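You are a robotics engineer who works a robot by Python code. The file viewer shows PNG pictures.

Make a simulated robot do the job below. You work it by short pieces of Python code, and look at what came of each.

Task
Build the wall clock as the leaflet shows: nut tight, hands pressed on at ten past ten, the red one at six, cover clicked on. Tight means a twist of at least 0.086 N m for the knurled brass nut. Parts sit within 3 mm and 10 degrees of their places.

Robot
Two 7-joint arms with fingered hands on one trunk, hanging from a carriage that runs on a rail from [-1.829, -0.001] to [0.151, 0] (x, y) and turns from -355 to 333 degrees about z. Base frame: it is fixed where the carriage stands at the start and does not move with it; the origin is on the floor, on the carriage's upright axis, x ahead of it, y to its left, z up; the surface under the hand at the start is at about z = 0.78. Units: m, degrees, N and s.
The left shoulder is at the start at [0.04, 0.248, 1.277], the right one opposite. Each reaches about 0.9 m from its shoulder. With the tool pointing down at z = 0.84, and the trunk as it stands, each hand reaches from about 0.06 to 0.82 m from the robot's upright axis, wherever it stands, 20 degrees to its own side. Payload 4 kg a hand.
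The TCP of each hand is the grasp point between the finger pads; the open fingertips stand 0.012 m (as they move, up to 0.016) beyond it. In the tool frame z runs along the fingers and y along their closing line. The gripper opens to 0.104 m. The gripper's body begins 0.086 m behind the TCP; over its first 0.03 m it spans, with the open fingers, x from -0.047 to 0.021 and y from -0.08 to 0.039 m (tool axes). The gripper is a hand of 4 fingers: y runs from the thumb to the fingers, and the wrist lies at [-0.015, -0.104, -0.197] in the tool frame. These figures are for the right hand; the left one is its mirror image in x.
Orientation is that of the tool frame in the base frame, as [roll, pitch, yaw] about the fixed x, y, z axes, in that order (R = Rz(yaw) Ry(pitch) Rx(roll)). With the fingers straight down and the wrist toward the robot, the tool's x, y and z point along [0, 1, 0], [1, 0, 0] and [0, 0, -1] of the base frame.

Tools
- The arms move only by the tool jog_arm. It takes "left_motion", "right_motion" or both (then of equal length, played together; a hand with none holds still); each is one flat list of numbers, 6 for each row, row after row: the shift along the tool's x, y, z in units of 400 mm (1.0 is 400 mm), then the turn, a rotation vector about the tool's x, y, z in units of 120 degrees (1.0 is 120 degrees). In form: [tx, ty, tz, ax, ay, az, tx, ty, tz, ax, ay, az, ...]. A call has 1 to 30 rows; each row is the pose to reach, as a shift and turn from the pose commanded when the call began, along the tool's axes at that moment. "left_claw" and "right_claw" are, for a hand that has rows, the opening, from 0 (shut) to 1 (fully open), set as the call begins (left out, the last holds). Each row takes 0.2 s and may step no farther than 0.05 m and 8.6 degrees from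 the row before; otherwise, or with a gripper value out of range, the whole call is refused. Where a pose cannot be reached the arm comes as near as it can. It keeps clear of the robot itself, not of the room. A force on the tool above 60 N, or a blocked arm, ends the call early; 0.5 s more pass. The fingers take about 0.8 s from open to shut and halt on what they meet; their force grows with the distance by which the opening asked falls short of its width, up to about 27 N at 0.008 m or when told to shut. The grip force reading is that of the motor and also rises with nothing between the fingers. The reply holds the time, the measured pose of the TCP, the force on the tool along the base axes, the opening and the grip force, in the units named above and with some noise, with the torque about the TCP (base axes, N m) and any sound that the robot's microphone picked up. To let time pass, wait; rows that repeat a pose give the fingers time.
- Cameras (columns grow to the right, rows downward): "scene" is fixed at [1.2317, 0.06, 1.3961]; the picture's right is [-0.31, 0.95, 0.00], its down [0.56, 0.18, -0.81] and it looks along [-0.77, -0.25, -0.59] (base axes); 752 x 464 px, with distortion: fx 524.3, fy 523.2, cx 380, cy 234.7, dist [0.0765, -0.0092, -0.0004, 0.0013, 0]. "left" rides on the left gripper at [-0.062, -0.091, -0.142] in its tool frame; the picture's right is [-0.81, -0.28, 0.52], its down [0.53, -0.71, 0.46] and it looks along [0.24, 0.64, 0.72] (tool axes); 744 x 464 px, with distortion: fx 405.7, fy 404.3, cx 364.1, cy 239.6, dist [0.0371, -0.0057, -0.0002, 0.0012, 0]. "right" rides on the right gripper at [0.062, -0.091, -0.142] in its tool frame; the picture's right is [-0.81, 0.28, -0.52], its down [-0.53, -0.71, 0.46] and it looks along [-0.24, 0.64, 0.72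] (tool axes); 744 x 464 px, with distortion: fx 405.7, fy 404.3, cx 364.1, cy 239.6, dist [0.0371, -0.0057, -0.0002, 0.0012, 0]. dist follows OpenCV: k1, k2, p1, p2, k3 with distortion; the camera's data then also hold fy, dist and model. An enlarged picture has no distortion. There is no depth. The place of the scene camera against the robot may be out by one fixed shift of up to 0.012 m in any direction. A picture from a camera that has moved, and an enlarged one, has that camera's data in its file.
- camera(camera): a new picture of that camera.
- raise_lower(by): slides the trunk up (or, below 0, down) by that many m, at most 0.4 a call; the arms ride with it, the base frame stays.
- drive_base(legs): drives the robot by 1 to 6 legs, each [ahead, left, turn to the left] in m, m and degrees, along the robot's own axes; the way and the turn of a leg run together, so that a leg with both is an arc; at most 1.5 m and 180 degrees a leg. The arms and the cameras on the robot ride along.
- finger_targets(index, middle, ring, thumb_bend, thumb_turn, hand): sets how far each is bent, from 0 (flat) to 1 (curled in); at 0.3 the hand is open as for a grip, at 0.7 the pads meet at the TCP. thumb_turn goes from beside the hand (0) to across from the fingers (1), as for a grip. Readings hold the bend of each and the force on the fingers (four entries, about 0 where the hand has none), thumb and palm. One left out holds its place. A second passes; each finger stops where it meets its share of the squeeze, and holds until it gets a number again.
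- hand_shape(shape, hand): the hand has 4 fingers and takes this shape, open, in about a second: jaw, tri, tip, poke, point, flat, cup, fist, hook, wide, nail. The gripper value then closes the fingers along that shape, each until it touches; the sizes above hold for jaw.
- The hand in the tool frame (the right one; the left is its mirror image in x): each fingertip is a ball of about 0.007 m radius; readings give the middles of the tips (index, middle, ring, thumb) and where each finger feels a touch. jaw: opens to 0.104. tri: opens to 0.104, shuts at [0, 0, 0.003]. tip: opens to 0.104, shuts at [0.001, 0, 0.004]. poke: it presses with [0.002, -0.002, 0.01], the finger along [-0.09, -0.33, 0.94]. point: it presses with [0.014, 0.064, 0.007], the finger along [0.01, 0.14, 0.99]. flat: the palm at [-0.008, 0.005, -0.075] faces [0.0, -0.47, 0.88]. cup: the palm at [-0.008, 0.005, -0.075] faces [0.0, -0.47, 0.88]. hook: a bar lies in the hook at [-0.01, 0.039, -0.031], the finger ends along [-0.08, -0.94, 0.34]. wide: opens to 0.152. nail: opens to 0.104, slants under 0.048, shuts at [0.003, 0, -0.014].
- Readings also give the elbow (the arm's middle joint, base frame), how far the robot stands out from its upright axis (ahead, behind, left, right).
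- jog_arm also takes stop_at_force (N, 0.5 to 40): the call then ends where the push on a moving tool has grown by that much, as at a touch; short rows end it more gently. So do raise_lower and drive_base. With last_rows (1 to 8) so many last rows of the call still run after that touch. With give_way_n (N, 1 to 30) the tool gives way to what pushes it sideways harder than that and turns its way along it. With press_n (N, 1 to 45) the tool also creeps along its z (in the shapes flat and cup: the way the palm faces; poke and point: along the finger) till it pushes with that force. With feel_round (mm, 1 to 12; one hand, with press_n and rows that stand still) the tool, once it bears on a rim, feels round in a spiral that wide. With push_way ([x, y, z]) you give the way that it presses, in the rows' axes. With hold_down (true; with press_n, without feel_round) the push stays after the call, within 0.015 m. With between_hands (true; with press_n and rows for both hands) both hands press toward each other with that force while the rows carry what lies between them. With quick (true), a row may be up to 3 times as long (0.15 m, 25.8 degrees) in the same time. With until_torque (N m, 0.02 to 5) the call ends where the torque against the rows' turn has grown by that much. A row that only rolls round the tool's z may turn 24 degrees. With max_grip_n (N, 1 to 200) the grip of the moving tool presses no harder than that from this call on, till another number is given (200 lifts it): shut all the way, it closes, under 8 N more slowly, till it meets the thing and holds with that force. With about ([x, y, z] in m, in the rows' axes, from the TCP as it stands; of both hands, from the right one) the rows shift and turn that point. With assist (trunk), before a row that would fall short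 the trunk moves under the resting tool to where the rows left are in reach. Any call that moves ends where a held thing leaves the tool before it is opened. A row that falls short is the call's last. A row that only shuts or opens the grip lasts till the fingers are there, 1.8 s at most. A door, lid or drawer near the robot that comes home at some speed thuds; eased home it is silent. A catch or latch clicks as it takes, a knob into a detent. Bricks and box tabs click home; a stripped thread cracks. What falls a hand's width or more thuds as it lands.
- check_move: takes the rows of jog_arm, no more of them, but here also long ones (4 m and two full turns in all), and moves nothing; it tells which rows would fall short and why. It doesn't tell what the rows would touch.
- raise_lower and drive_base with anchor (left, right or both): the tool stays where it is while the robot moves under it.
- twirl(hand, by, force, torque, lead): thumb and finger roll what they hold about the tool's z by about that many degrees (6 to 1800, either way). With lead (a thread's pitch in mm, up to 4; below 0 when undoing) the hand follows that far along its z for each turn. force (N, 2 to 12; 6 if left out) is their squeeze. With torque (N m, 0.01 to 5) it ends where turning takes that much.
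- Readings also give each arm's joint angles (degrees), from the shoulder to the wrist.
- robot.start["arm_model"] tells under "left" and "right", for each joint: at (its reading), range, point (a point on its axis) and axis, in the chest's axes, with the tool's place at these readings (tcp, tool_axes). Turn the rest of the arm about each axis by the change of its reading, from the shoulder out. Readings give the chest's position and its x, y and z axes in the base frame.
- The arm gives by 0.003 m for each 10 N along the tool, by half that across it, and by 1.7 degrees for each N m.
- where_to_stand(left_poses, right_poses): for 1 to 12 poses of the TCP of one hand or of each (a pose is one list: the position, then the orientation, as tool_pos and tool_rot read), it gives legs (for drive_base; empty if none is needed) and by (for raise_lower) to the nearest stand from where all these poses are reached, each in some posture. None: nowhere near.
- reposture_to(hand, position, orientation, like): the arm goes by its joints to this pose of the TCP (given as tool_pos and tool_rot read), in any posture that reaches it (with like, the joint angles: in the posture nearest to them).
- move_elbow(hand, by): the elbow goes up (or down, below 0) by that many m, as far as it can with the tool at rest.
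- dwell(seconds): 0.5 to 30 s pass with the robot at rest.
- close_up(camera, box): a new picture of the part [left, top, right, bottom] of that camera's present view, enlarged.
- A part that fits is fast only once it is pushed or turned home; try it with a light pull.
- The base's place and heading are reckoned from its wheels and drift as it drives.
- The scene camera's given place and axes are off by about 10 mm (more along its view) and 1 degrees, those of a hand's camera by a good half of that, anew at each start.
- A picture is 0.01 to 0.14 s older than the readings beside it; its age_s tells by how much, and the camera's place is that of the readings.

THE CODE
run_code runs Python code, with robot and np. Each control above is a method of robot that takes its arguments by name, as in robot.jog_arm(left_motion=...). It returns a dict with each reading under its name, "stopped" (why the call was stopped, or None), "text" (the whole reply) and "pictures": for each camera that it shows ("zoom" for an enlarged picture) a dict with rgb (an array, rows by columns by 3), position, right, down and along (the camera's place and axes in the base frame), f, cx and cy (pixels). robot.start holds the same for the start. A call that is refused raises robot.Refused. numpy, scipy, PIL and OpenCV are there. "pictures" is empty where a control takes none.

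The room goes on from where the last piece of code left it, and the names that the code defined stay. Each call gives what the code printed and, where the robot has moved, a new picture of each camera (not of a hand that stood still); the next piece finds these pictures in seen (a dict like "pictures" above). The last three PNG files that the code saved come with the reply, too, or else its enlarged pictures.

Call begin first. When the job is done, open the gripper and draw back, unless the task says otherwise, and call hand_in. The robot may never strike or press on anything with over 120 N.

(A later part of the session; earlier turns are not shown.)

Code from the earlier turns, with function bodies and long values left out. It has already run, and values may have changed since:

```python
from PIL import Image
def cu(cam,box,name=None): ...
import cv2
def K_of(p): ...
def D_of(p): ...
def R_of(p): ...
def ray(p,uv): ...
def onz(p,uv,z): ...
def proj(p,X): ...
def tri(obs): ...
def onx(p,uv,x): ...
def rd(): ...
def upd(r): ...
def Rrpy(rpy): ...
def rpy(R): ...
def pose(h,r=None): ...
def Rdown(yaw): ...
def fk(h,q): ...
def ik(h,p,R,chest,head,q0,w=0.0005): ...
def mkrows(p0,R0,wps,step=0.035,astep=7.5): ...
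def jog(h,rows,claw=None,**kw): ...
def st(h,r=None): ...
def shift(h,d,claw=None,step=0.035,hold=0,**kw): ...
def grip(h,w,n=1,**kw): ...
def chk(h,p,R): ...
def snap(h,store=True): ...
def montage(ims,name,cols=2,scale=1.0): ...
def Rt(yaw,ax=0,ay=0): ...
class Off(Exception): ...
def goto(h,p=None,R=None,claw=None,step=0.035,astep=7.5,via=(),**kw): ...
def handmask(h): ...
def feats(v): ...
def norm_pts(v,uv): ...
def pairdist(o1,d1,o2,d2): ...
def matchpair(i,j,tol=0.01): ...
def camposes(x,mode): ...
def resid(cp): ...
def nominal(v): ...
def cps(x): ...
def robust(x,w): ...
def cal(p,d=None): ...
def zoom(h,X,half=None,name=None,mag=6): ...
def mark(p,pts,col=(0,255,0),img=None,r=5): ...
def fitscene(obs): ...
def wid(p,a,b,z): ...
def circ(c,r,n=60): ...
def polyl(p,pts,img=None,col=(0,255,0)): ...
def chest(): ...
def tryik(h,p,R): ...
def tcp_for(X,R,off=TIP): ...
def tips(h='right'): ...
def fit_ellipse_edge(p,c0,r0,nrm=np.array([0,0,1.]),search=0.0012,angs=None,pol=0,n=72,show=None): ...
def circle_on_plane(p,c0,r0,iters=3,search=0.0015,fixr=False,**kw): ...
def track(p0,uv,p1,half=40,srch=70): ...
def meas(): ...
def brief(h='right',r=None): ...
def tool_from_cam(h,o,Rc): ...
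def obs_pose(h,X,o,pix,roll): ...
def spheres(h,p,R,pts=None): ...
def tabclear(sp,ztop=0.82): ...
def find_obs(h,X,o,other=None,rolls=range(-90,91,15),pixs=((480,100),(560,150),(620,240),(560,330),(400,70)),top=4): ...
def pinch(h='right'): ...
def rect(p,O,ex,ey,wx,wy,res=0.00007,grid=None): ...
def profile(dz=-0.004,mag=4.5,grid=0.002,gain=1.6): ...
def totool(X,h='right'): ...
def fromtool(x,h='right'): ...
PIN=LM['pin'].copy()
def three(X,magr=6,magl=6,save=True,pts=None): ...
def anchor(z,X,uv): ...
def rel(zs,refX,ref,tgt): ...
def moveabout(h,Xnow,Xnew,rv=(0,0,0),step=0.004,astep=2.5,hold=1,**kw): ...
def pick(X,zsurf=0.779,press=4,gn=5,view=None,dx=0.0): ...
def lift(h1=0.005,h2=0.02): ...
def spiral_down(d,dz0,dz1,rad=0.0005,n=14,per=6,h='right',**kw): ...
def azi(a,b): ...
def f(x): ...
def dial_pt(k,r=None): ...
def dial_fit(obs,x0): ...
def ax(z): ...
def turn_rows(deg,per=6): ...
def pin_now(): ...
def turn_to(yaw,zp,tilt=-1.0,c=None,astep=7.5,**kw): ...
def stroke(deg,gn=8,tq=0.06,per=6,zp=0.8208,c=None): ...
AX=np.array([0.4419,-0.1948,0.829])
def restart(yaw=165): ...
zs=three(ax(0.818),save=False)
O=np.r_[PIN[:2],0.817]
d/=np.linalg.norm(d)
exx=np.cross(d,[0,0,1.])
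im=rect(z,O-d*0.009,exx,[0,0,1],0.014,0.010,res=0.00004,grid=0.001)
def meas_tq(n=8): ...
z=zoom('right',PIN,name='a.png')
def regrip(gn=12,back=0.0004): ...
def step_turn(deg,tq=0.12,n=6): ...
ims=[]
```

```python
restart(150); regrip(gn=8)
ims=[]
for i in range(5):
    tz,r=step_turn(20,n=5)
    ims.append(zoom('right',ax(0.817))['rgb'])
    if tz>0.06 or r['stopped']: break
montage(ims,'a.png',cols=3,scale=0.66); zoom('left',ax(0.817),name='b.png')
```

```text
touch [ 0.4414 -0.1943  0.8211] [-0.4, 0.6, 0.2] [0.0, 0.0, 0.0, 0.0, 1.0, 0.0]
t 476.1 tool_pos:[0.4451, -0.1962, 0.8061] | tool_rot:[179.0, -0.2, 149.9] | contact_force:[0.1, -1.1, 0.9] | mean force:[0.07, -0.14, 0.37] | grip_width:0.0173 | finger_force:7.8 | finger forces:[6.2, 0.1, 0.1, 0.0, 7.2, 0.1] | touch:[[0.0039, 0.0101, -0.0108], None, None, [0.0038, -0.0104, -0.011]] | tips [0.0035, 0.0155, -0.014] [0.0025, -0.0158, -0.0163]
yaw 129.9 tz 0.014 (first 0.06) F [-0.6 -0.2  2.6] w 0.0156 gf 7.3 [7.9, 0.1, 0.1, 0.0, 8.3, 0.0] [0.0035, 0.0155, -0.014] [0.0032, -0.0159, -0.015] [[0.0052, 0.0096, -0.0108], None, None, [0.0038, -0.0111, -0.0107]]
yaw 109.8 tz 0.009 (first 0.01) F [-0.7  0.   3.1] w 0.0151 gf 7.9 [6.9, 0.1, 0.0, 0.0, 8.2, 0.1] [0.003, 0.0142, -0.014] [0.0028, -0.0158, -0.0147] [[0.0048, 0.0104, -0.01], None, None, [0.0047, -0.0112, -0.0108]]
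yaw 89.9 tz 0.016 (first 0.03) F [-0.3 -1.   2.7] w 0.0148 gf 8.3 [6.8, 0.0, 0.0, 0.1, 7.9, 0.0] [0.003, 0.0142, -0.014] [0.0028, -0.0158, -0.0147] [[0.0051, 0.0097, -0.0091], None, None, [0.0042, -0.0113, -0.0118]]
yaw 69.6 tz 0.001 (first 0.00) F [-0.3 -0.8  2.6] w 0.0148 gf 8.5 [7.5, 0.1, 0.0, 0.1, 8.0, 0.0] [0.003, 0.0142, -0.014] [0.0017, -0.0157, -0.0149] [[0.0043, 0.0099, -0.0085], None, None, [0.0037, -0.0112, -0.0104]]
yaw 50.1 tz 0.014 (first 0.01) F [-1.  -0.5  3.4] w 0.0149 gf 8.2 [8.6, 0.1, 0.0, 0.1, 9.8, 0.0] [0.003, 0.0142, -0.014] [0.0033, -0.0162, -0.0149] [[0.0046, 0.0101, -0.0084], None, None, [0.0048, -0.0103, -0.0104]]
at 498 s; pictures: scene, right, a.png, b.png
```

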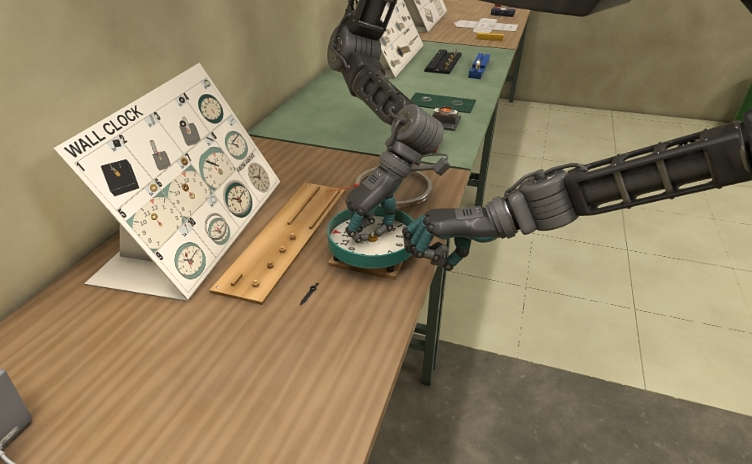

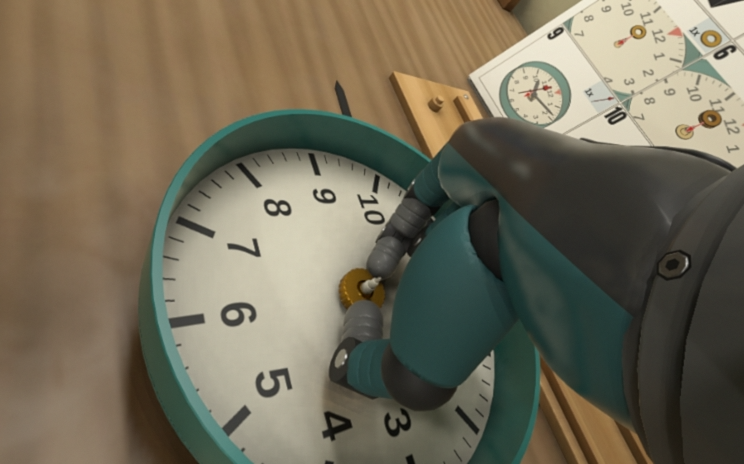

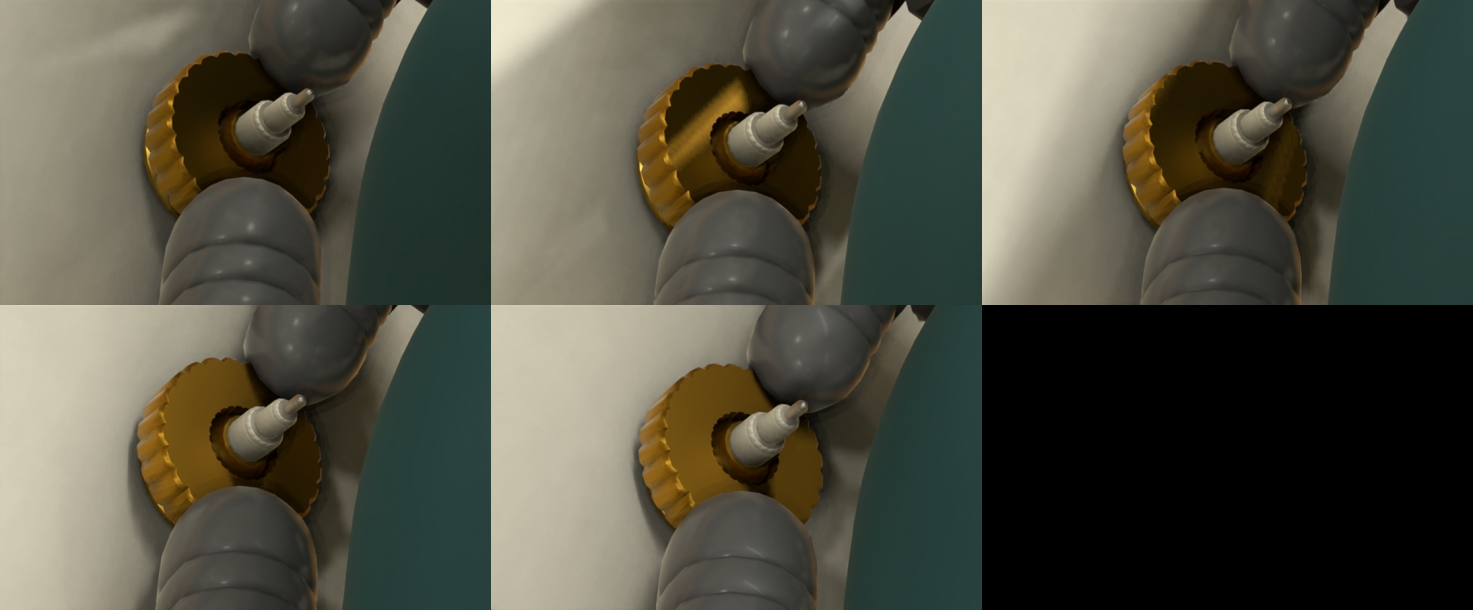

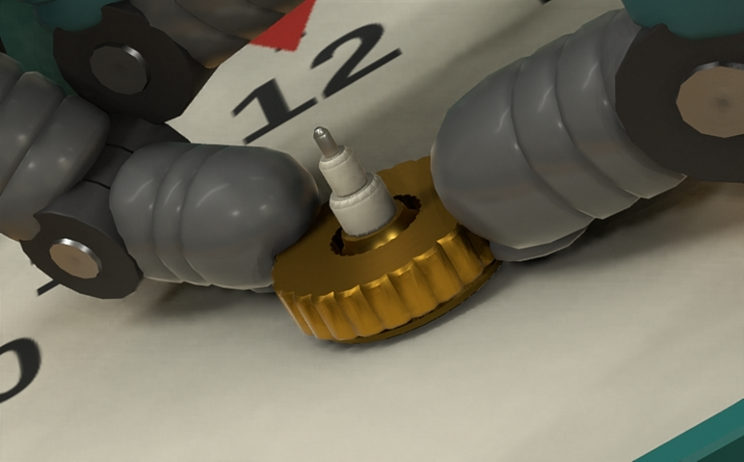

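```python
ims=[]; done=False
for k in range(2):
    restart(150); regrip(gn=8)
    for i in range(5):
        tz,r=step_turn(20,n=4)
        if tz>0.05 or r['stopped']: done=True; break
    ims+=[zoom('right',ax(0.817))['rgb'],zoom('left',ax(0.817))['rgb']]
    if done: break
montage(ims,'a.png'); zoom('scene',ax(0.817),name='b.png')
```

```text
touch [ 0.4416 -0.1946  0.8196] [0.9, -0.1, -0.5] [0.0, 0.1, 0.0, 0.1, 0.0, 0.1]
t 506.5 tool_pos:[0.4467, -0.1966, 0.8063] | tool_rot:[179.1, 0.2, 149.7] | contact_force:[-0.4, -1.0, 2.0] | mean force:[-0.67, -0.77, 1.58] | grip_width:0.0154 | finger_force:7.9 | finger forces:[7.8, 0.1, 0.0, 0.0, 9.2, 0.0] | touch:[[0.0032, 0.0104, -0.0101], None, None, [0.0042, -0.0111, -0.0094]] | tips [0.0028, 0.0138, -0.0142] [0.0032, -0.0163, -0.0144]
yaw 129.8 tz 0.027 (first 0.01) F [-0.6 -0.5  2.7] w 0.0151 gf 7.8 [8.1, 0.1, 0.0, 0.0, 9.0, 0.0] [0.0028, 0.0138, -0.0142] [0.0032, -0.0163, -0.0144] [[0.0031, 0.0099, -0.0102], None, None, [0.0044, -0.0122, -0.0109]]
yaw 110.2 tz 0.007 (first 0.01) F [-0.5 -0.5  3.5] w 0.0151 gf 7.7 [8.5, 0.1, 0.0, 0.1, 9.6, 0.0] [0.0028, 0.0138, -0.0142] [0.0018, -0.0158, -0.015] [[0.0042, 0.0101, -0.0103], None, None, [0.0042, -0.0113, -0.0099]]
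yaw 90.0 tz 0.002 (first 0.02) F [-2.6 -1.3  3.7] w 0.0151 gf 7.6 [8.1, 0.1, 0.0, 0.0, 11.3, 0.0] [0.0028, 0.0138, -0.0142] [0.0018, -0.0158, -0.015] [[0.0042, 0.0098, -0.0097], None, None, [0.0039, -0.0102, -0.01]]
yaw 70.2 tz 0.013 (first 0.00) F [-3.1 -0.2  4.2] w 0.0147 gf 8.1 [6.9, 0.0, 0.1, 0.0, 10.3, 0.1] [0.0028, 0.0138, -0.0142] [0.0027, -0.0164, -0.015] [[0.0042, 0.0102, -0.0098], None, None, [0.0039, -0.011, -0.0101]]
yaw 49.9 tz 0.023 (first 0.02) F [-3.5 -1.4  4.3] w 0.0152 gf 8.0 [8.5, 0.0, 0.0, 0.0, 10.7, 0.0] [0.0028, 0.0138, -0.0142] [0.002, -0.0162, -0.0146] [[0.0047, 0.0101, -0.0098], None, None, [0.0039, -0.0106, -0.0093]]
touch [ 0.4418 -0.1954  0.8189] [0.0, -0.1, 1.3] [0.3, 0.0, 0.0, 0.0, 0.6, 0.0]
t 534.4 tool_pos:[0.4441, -0.1959, 0.8051] | tool_rot:[179.1, 0.3, 149.8] | contact_force:[0.4, 3.3, 3.7] | mean force:[-0.22, 0.41, 2.01] | grip_width:0.0106 | finger_force:8.6 | finger forces:[0.0, 0.0, 0.0, 0.0, 0.0, 0.1] | tips [0.0031, 0.0118, -0.0129] [0.0017, -0.0157, -0.0147]
yaw 130.1 tz 0.025 (first 0.00) F [0.4 0.9 5.2] w 0.0098 gf 5.0 [8.7, 0.1, 0.0, 0.0, 14.7, 0.0] [0.0036, 0.0106, -0.0143] [0.003, -0.014, -0.0148] [[0.0027, 0.0088, -0.0118], None, None, [0.0033, -0.0109, -0.0107]]
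yaw 109.8 tz 0.008 (first 0.02) F [ 0.9 -0.1  5.1] w 0.0098 gf 4.9 [9.2, 0.1, 0.0, 0.1, 15.5, 0.0] [0.0036, 0.0106, -0.0143] [0.0022, -0.014, -0.0143] [[0.0032, 0.0092, -0.0115], None, None, [0.0031, -0.0106, -0.0097]]
yaw 89.8 tz 0.023 (first -0.02) F [ 0.6 -0.6  5.2] w 0.0098 gf 5.5 [9.7, 0.0, 0.0, 0.0, 16.7, 0.0] [0.0036, 0.0106, -0.0143] [0.0022, -0.014, -0.0143] [[0.0027, 0.0092, -0.0114], None, None, [0.0028, -0.0108, -0.0102]]
yaw 69.9 tz 0.010 (first 0.03) F [-1.1 -0.6  5.5] w 0.0098 gf 5.3 [9.8, 0.1, 0.0, 0.0, 18.3, 0.0] [0.0036, 0.0106, -0.0143] [0.0022, -0.014, -0.0143] [[0.0024, 0.0097, -0.0113], None, None, [0.0026, -0.0117, -0.0097]]
yaw 49.9 tz 0.024 (first 0.04) F [-0.4 -0.8  5.7] w 0.0092 gf 5.3 [10.9, 0.0, 0.0, 0.0, 18.0, 0.0] [0.0026, 0.0104, -0.0138] [0.0022, -0.014, -0.0143] [[0.0033, 0.0089, -0.0092], None, None, [0.0022, -0.0111, -0.0088]]
at 553 s; pictures: scene, right, a.png, b.png
```

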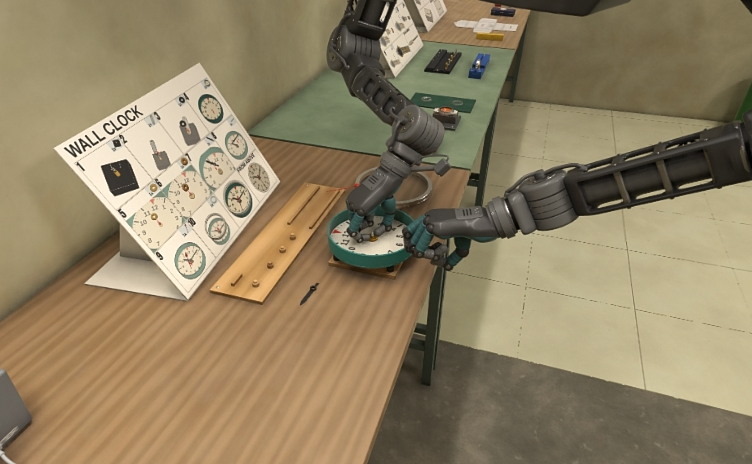

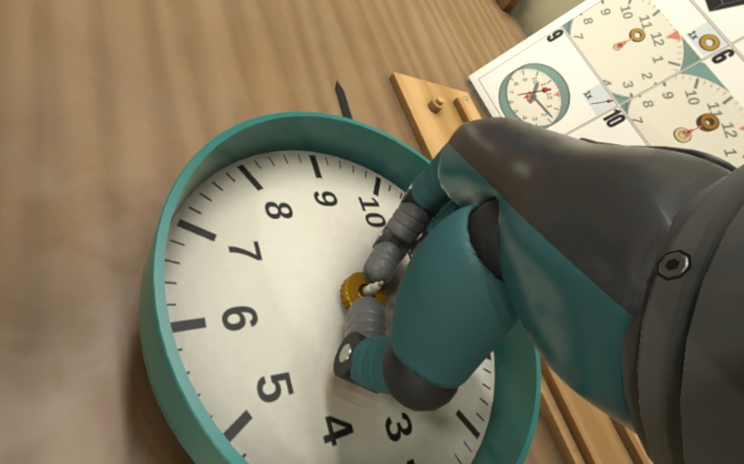

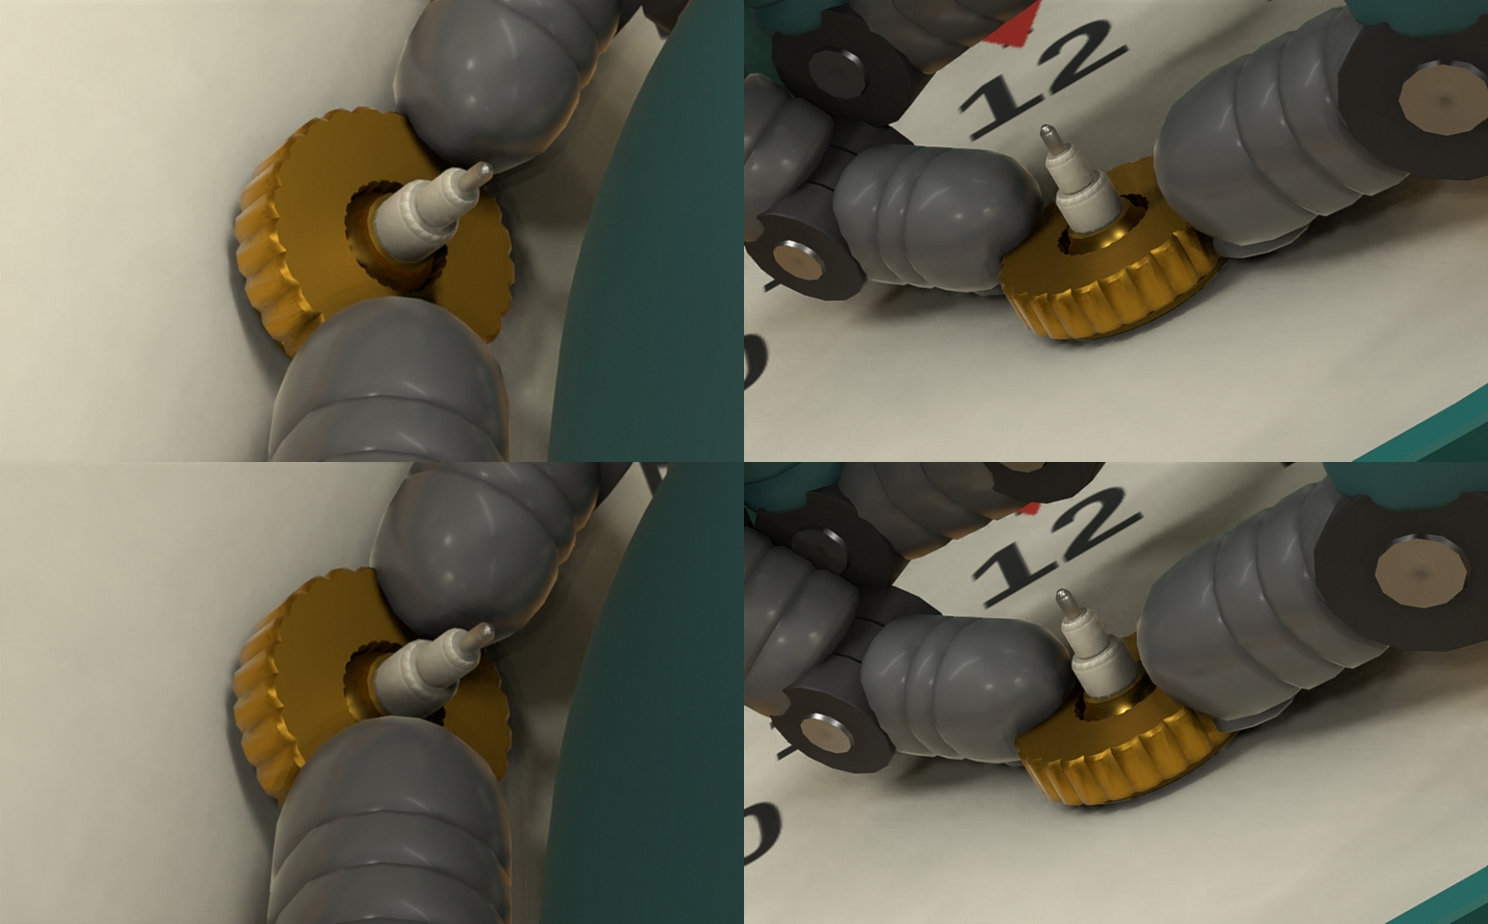

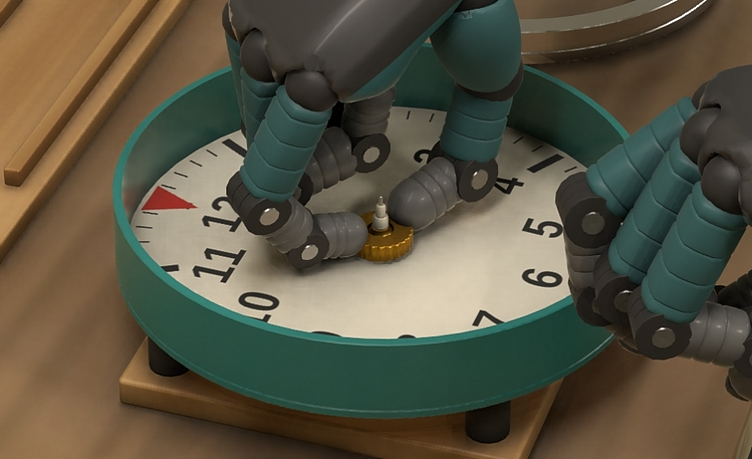

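```python
def regrip2(gn=8,zp=0.8206):
    for k in range(3):
        d=np.r_[AX[:2],zp]-pinch()
        if k and np.linalg.norm(d)<0.0009: break
        shift('right',d,step=0.002,hold=1)
    print('pinch',pinch())
    r=grip('right',0,4,max_grip_n=gn); brief()
ims=[]; done=False
for k in range(2):
    restart(150); regrip2(gn=8)
    for i in range(5):
        tz,r=step_turn(20,n=4)
        if tz>0.05 or r['stopped']: done=True; break
    ims+=[zoom('right',ax(0.817))['rgb'],zoom('left',ax(0.817))['rgb']]
    if done: break
montage(ims,'a.png'); zoom('scene',ax(0.817),name='b.png')
```

```text
pinch [ 0.4423 -0.1946  0.8201]
t 561.5 tool_pos:[0.4456, -0.1964, 0.8063] | tool_rot:[178.6, 0.2, 149.6] | contact_force:[-1.2, 0.1, 5.2] | mean force:[0.36, 0.1, 1.62] | grip_width:0.0109 | finger_force:7.9 | finger forces:[9.6, 0.1, 0.0, 0.0, 7.5, 0.0] | touch:[[0.0043, 0.0078, -0.0103], None, None, [0.0042, -0.0113, -0.0075]] | tips [0.0036, 0.0109, -0.0158] [0.0028, -0.0153, -0.0159]
yaw 130.1 tz 0.019 (first 0.01) F [-2.  -0.   4.7] w 0.0104 gf 8.3 [13.4, 0.0, 0.0, 0.1, 9.1, 0.0] [0.0029, 0.011, -0.0143] [0.0021, -0.0153, -0.0146] [[0.0029, 0.0071, -0.009], None, None, [0.0039, -0.0095, -0.0073]]
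yaw 110.1 tz 0.024 (first 0.05) F [-2.3  0.5  4.9] w 0.0103 gf 8.0 [14.5, 0.1, 0.1, 0.0, 9.6, 0.0] [0.0029, 0.011, -0.0143] [0.0021, -0.0153, -0.0146] [[0.0029, 0.0072, -0.0087], None, None, [0.0038, -0.01, -0.0066]]
yaw 89.9 tz 0.034 (first 0.08) F [-1.6 -0.1  4.7] w 0.0097 gf 8.4 [12.8, 0.1, 0.1, 0.1, 9.9, 0.1] [0.0037, 0.0097, -0.0141] [0.0033, -0.0139, -0.0147] [[0.0031, 0.0063, -0.0089], None, None, [0.0025, -0.0101, -0.0073]]
yaw 70.2 tz 0.011 (first 0.06) F [-4.  -0.3  5.4] w 0.0092 gf 8.0 [14.7, 0.1, 0.0, 0.0, 11.4, 0.0] [0.0035, 0.0092, -0.0138] [0.0015, -0.0141, -0.0145] [[0.0026, 0.0054, -0.0096], None, None, [0.0025, -0.0119, -0.0064]]
yaw 50.0 tz 0.041 (first 0.09) F [-3.5 -0.5  5.7] w 0.0092 gf 8.5 [16.6, 0.0, 0.0, 0.0, 10.6, 0.0] [0.0035, 0.0092, -0.0138] [0.0015, -0.0141, -0.0145] [[0.0035, 0.0062, -0.0095], None, None, [0.0041, -0.0106, -0.0067]]
pinch [ 0.4415 -0.1952  0.8208]
t 589.5 tool_pos:[0.4451, -0.1971, 0.8068] | tool_rot:[179.6, 0.1, 149.6] | contact_force:[-1.4, 0.2, 2.3] | mean force:[-0.23, 0.11, 1.03] | grip_width:0.0146 | finger_force:7.9 | finger forces:[8.4, 0.0, 0.0, 0.0, 9.4, 0.0] | touch:[[0.0008, 0.0106, -0.0084], None, None, [0.0028, -0.0106, -0.0104]] | tips [0.0033, 0.0141, -0.0132] [0.0036, -0.0167, -0.0148]
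yaw 130.2 tz 0.053 (first 0.06) F [1.4 0.4 0.8] w 0.0146 gf 7.9 [6.4, 0.0, 0.0, 0.0, 5.3, 0.0] [0.0033, 0.0138, -0.0127] [0.0018, -0.016, -0.0146] [[0.0029, 0.01, -0.0081], None, None, [0.0025, -0.0107, -0.0126]]
at 593 s; pictures: scene, right, a.png, b.png
```

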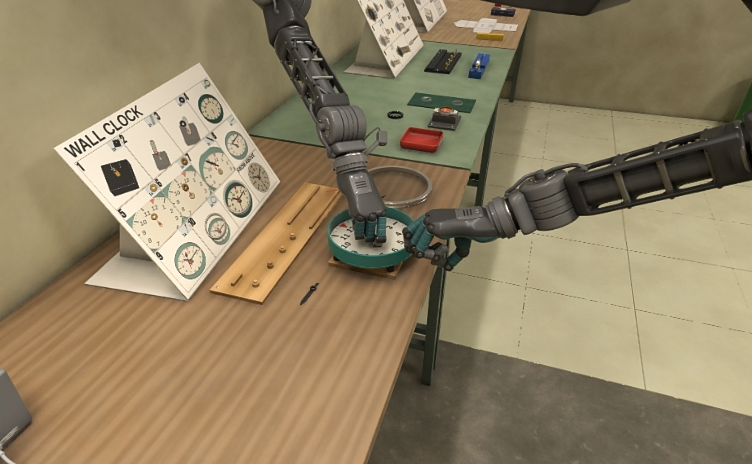

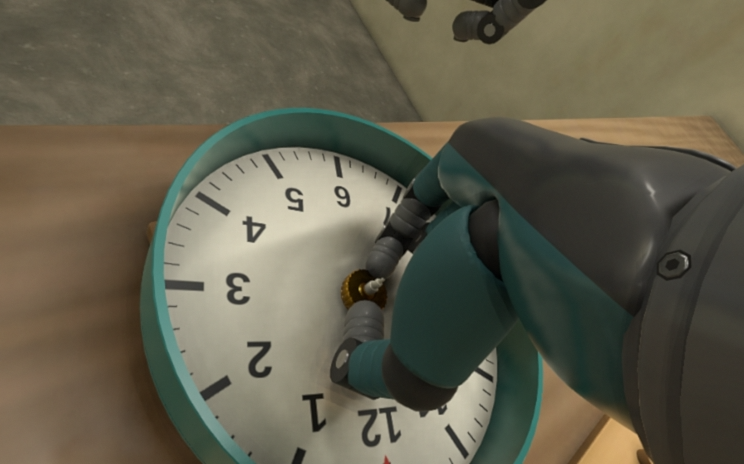

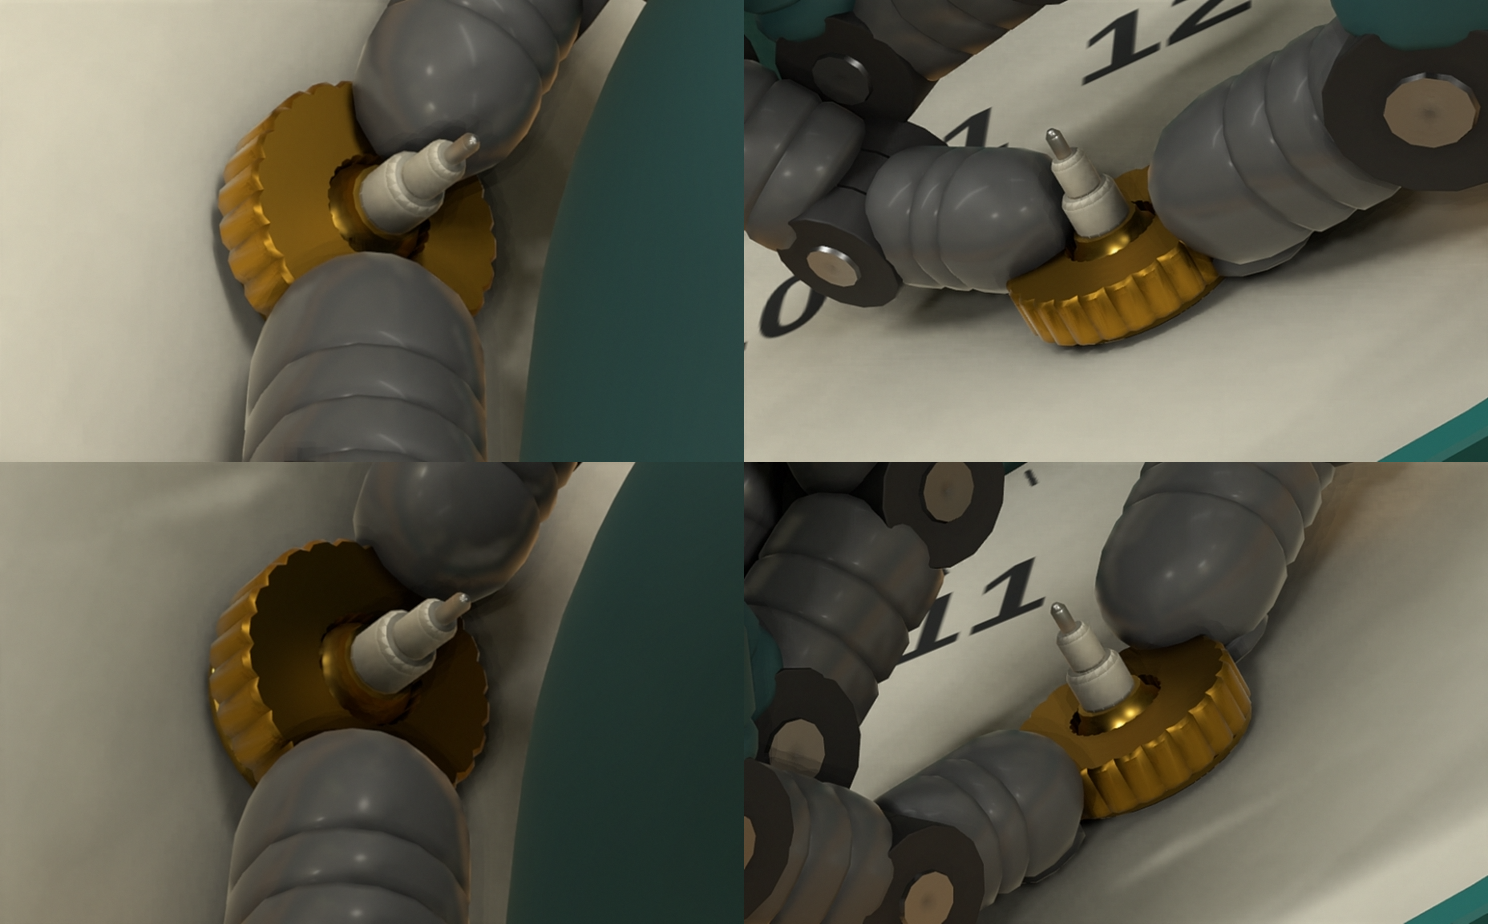

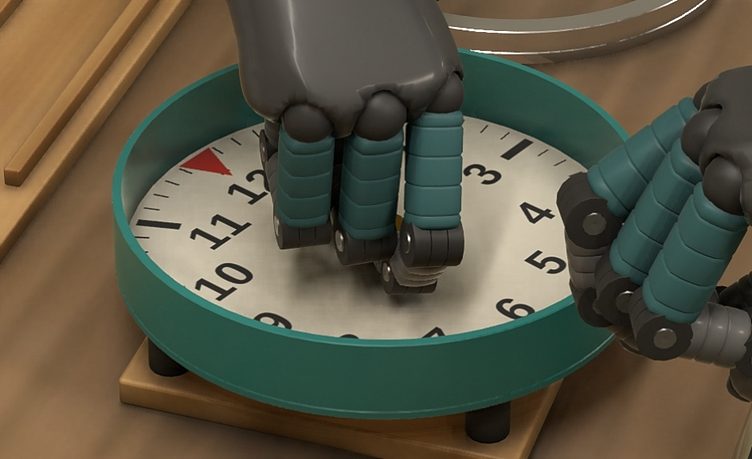

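```python
grip('right',0.028,3); shift('right',(0,0,0.05),step=0.008)
goto('right',tcp_for((0.43,-0.27,0.885),Rt(110,0,0)),Rt(110,0,0)); upd(robot.dwell(seconds=0.5))
zr=zoom('right',PIN-[0,0,0.018],mag=1.8,name='a.png'); zd=zoom('scene',PIN-[0,0,0.018],mag=5,name='b.png'); zl=zoom('left',PIN-[0,0,0.018],mag=6,name='c.png')
```

```text
at 598 s; pictures: scene, right, a.png, b.png, c.png
```

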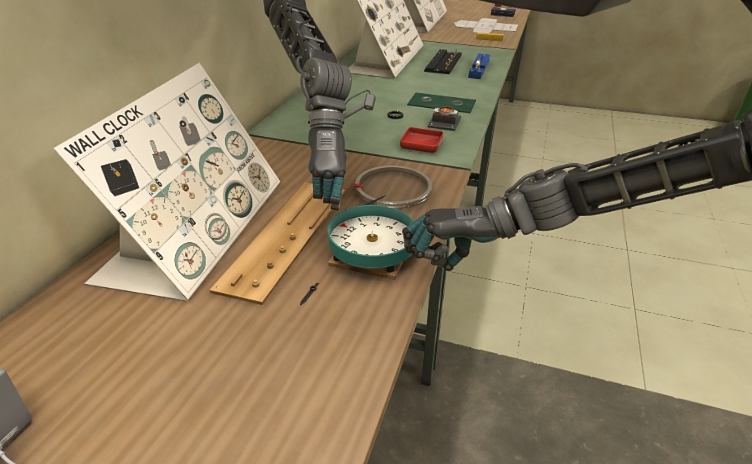

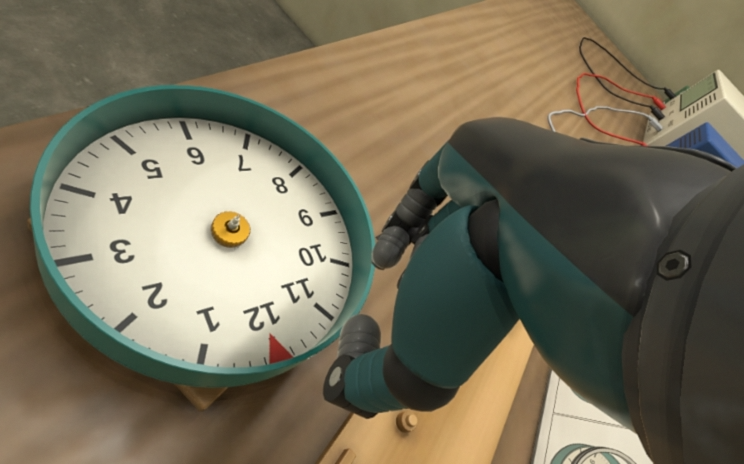

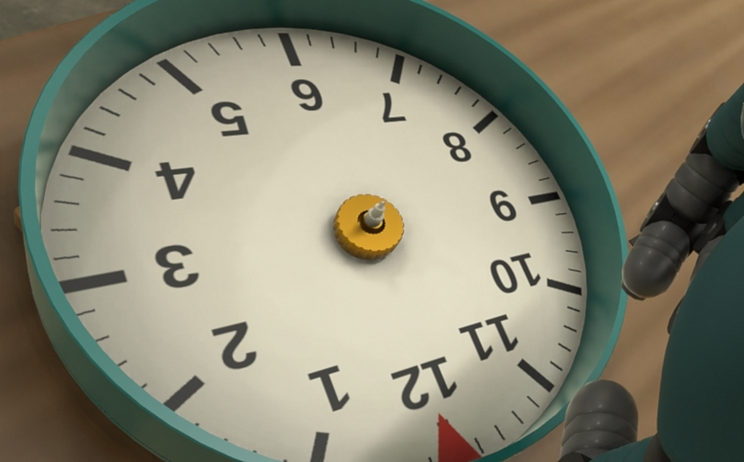

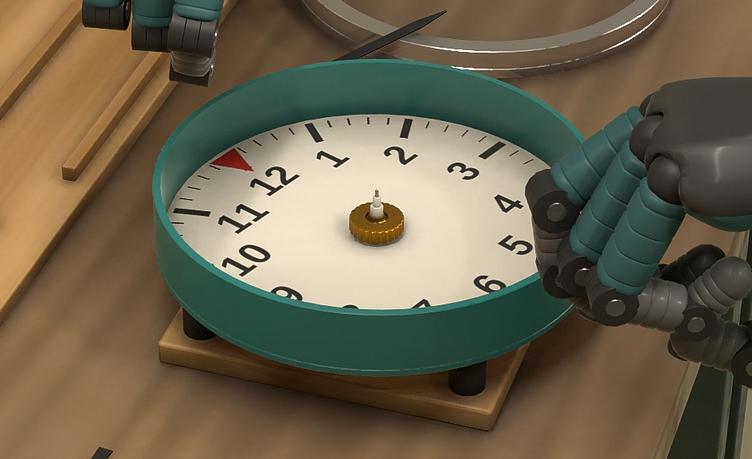

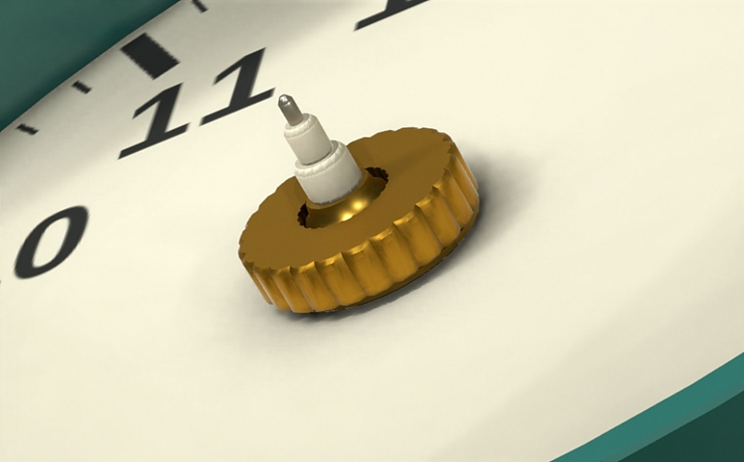

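```python
x=dial_fit([(zr,{1:(323,433),2:(198,381),3:(124,276),4:(130,165),5:(196,90),6:(295,65),7:(396,82),8:(477,130),9:(530,200),10:(549,284),11:(521,365)})],[0.44,-0.195,0.81,0,0,-1.9])
def red_angle(z,c=None,zf=0.8104):
    c=PIN if c is None else c
    a=np.radians(np.arange(-180,180,0.2)); out=np.zeros(len(a))
    for r_ in np.arange(0.064,0.076,0.001):
        uv=proj(z,np.c_[c[0]+r_*np.cos(a),c[1]+r_*np.sin(a),zf+0*a]).astype(np.float32)
        px=cv2.remap(z['rgb'],uv[None,:,0],uv[None,:,1],cv2.INTER_LINEAR)[0].astype(float)
        out+=(px[:,0]>1.8*px[:,1]+10)&(px[:,0]>70)
    return np.degrees(np.angle((out*np.exp(1j*a)).sum())),out.sum()
print(red_angle(zd),red_angle(zr))
goto('left',(0.53,-0.03,0.90),Rt(5,-25,0))
upd(robot.hand_shape(shape='tip',hand='left')); grip('left',0.02,3); brief('left'); print(rd()['left_fingertips'])
```

```text
dial c [ 0.4398 -0.1953  0.8136] tilt xy [0.0954 0.3851] 12 at -111.03701998596637 rms 0.9020190021130515
(np.float64(-112.42789239274249), np.float64(251.0)) (np.float64(-111.32075790154106), np.float64(265.0))
t 602.7 tool_pos:[0.528, -0.0292, 0.8995] | tool_rot:[154.9, -0.1, 5.3] | contact_force:[0.4, 0.3, 0.9] | mean force:[0.15, 0.13, 0.16] | grip_width:0.0221 | finger_force:0.1 | finger forces:[0.0, 0.0, 0.1, 0.0, 0.0, 0.0] | tips [-0.0007, 0.0171, 0.0037] [-0.0004, -0.0179, 0.0027]
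[[-0.0007, 0.0171, 0.0037], [0.0086, -0.0039, -0.0468], [0.0249, -0.0062, -0.0548], [-0.0004, -0.0179, 0.0027]]
at 603 s; pictures: scene, left
```

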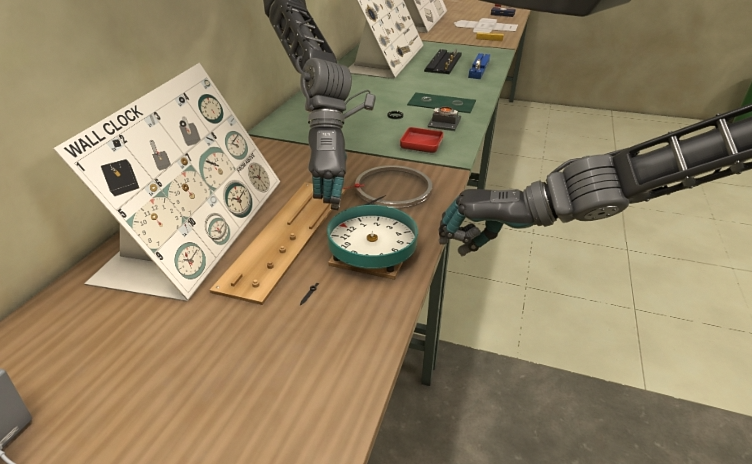

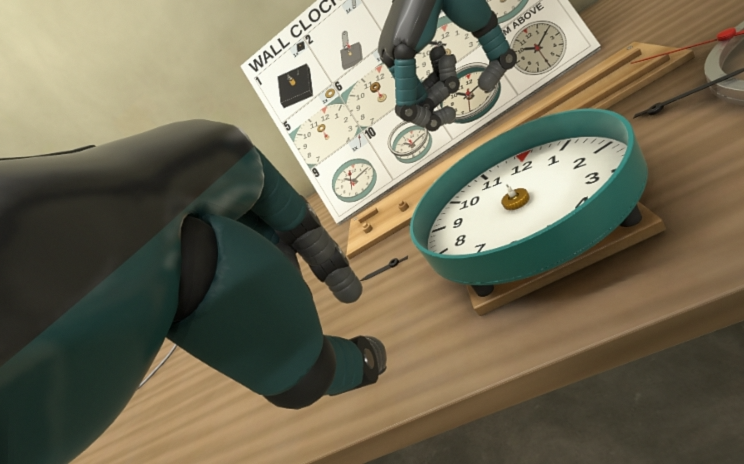

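```python
DCEN=np.array([0.4416,-0.1955])
def rimpose(az,z=0.8265,r=0.0845,tilt=-22):
    return np.r_[DCEN+r*np.array([np.cos(np.radians(az)),np.sin(np.radians(az))]),z],Rt(az-90,tilt,0)
p,R=rimpose(78); tryik('left',p,R); tryik('left',*rimpose(101))
goto('left',p+[0,0,0.04],R,claw=0.022/0.104)
r=goto('left',p,R,step=0.006,stop_at_force=2.5); brief('left')
zoom('right',p,mag=4,name='a.png')
r=grip('left',0,5,max_grip_n=8); brief('left')
zoom('right',p,mag=4,name='b.png')
```

```text
left [ 27.  53. -82. 107. -84.   8. 118.] 0.0 0.0 elbow [0.5118 0.3537 1.1514] wrist [0.5093 0.051  0.9702]
left [ 25.  51. -92. 115. -44. -28.  84.] 0.0 0.0 elbow [0.5018 0.3524 1.1401] wrist [0.4077 0.0579 0.9702]
t 606.2 tool_pos:[0.4596, -0.1122, 0.8295] | tool_rot:[158.0, 0.2, -12.2] | contact_force:[0.4, -0.6, 0.8] | grip_width:0.0234 | finger_force:0.1 | finger forces:[0.1, 0.0, 0.0, 0.1, 0.1, 0.0] | tips [-0.0001, 0.0182, 0.0039] [0.0, -0.0194, 0.0032]
t 608.7 tool_pos:[0.4595, -0.1093, 0.83] | tool_rot:[158.4, 0.3, -12.4] | contact_force:[-0.8, 5.4, 3.4] | mean force:[-0.3, 2.51, 2.86] | grip_width:0.0001 | finger_force:8.3 | finger forces:[0.0, 0.0, 0.0, 0.0, 0.2, 0.0] | tips [-0.0006, 0.0072, 0.0048] [-0.0007, -0.0002, 0.0015]
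at 609 s; pictures: scene, left, a.png, b.png
```

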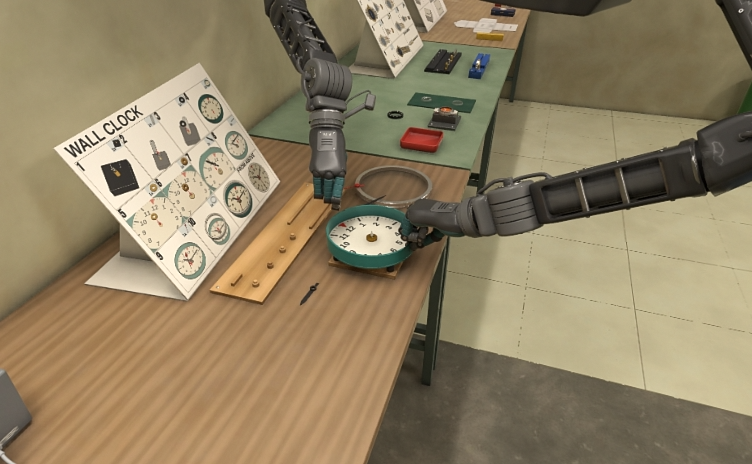

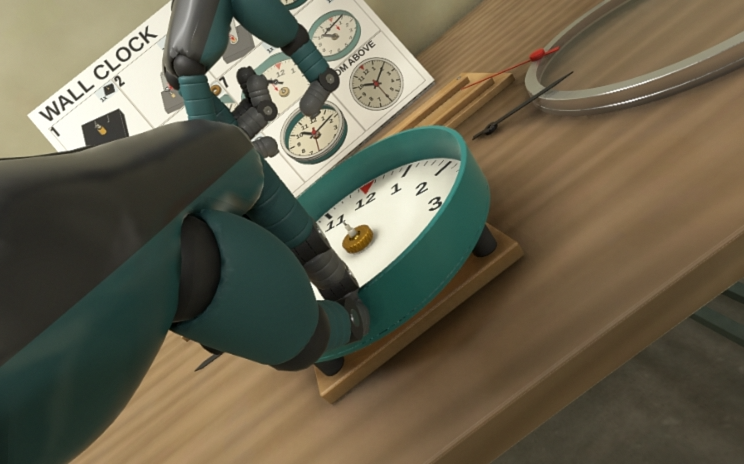

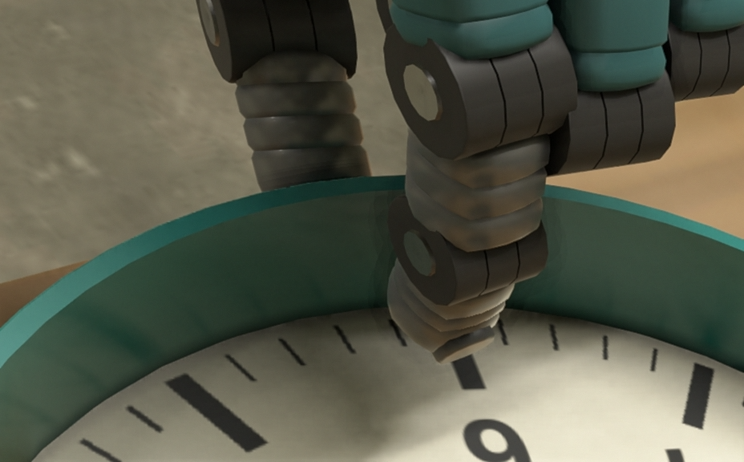

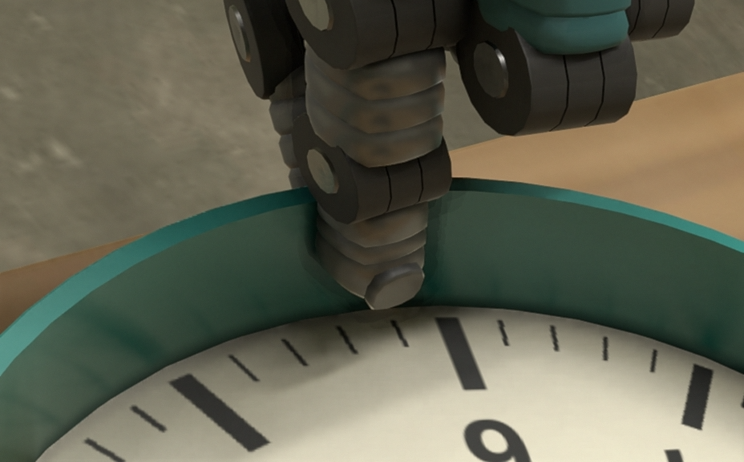

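```python
for i in range(4):
    upd(robot.dwell(seconds=0.5)); brief('left')
zoom('scene',p,name='a.png'); zoom('left',p,mag=3,name='b.png')
```

```text
t 614.0 tool_pos:[0.4597, -0.1092, 0.8305] | tool_rot:[158.2, 0.2, -12.3] | contact_force:[-0.5, 6.1, 9.3] | mean force:[0.33, 6.91, 6.14] | grip_width:0.0001 | finger_force:8.0 | finger forces:[6.9, 0.1, 0.0, 0.1, 1.5, 0.1] | touch:[[-0.0013, 0.0086, -0.0022], None, None, [0.0002, 0.0041, 0.0019]] | tips [-0.0006, 0.0072, 0.0048] [-0.0007, -0.0002, 0.0015]
t 614.7 tool_pos:[0.4594, -0.1092, 0.8305] | tool_rot:[158.2, 0.2, -12.3] | contact_force:[-0.7, 2.6, 1.7] | mean force:[0.38, 6.48, 5.88] | grip_width:0.0001 | finger_force:7.7 | finger forces:[6.9, 0.0, 0.1, 0.0, 1.5, 0.0] | touch:[[-0.0015, 0.008, -0.0015], None, None, [0.0006, 0.0043, 0.0013]] | tips [-0.0006, 0.0072, 0.0048] [-0.0007, -0.0002, 0.0015]
t 615.3 tool_pos:[0.4594, -0.1093, 0.8301] | tool_rot:[158.2, 0.2, -12.3] | contact_force:[-0.5, 4.1, 2.2] | mean force:[0.15, 6.15, 5.14] | grip_width:0.0001 | finger_force:8.1 | finger forces:[6.7, 0.0, 0.0, 0.1, 1.5, 0.0] | touch:[[-0.0024, 0.0084, -0.0025], None, None, [0.0001, 0.0038, 0.0021]] | tips [-0.0006, 0.0072, 0.0048] [-0.0007, -0.0002, 0.0015]
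t 616.0 tool_pos:[0.4597, -0.1083, 0.8315] | tool_rot:[158.2, 0.2, -12.3] | contact_force:[0.4, 9.0, 9.7] | mean force:[-0.52, 6.81, 5.87] | grip_width:0.0001 | finger_force:8.1 | finger forces:[7.0, 0.1, 0.0, 0.1, 1.3, 0.0] | touch:[[-0.0025, 0.0081, -0.0022], None, None, [0.0001, 0.0041, 0.0019]] | tips [-0.0006, 0.0072, 0.0048] [-0.0007, -0.0002, 0.0015]
at 617 s; pictures: scene, a.png, b.png
```

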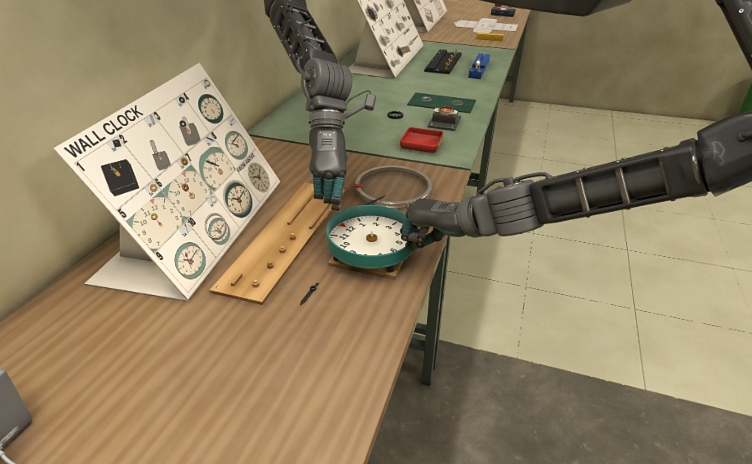

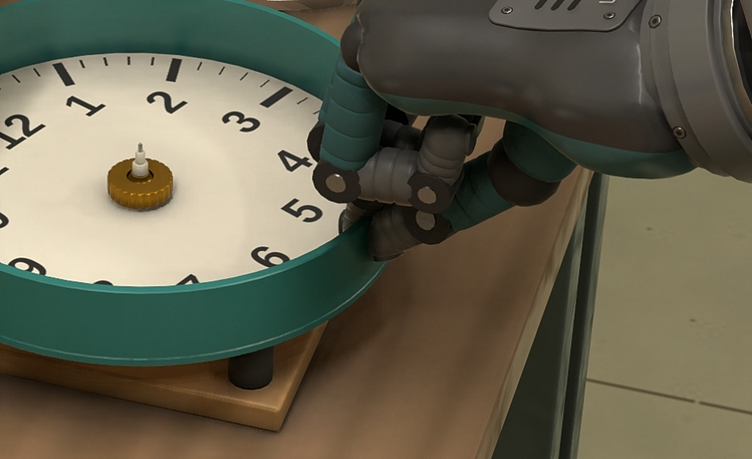

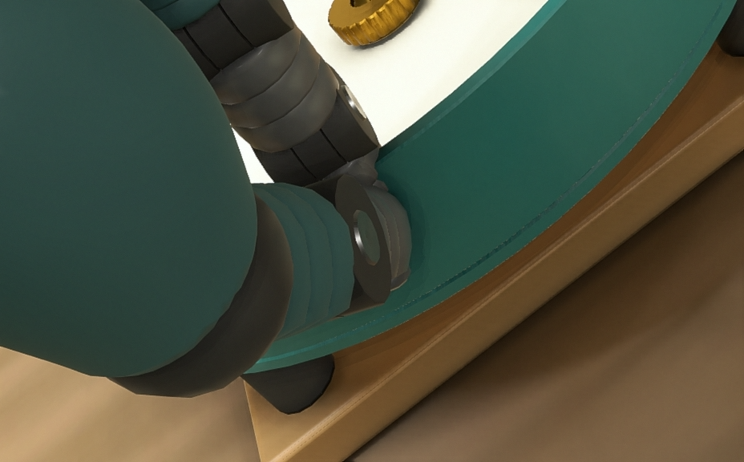

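```python
r=grip('left',0.022,4); brief('left')
upd(robot.dwell(seconds=0.5)); brief('left')
zoom('scene',p,name='a.png'); zr=zoom('right',PIN-[0,0,0.018],mag=1.5,name='b.png'); print(red_angle(zr))
```

```text
t 624.0 tool_pos:[0.4592, -0.1092, 0.8323] | tool_rot:[158.3, 0.4, -12.4] | contact_force:[-0.1, 0.2, -0.7] | mean force:[0.1, 0.96, 2.07] | grip_width:0.0235 | finger_force:0.1 | finger forces:[0.1, 0.1, 0.1, 0.0, 0.0, 0.0] | tips [0.0006, 0.0194, 0.0037] [0.0002, -0.0195, 0.0019]
t 624.5 tool_pos:[0.4592, -0.1091, 0.8322] | tool_rot:[158.3, 0.4, -12.4] | contact_force:[-0.2, -0.6, 1.0] | mean force:[-0.44, -0.06, -0.13] | grip_width:0.0235 | finger_force:0.1 | finger forces:[0.1, 0.0, 0.0, 0.0, 0.0, 0.0] | tips [0.0006, 0.0194, 0.0037] [0.0002, -0.0195, 0.0019]
(np.float64(-111.19459307947805), np.float64(222.0))
at 624 s; pictures: scene, left, a.png, b.png
```

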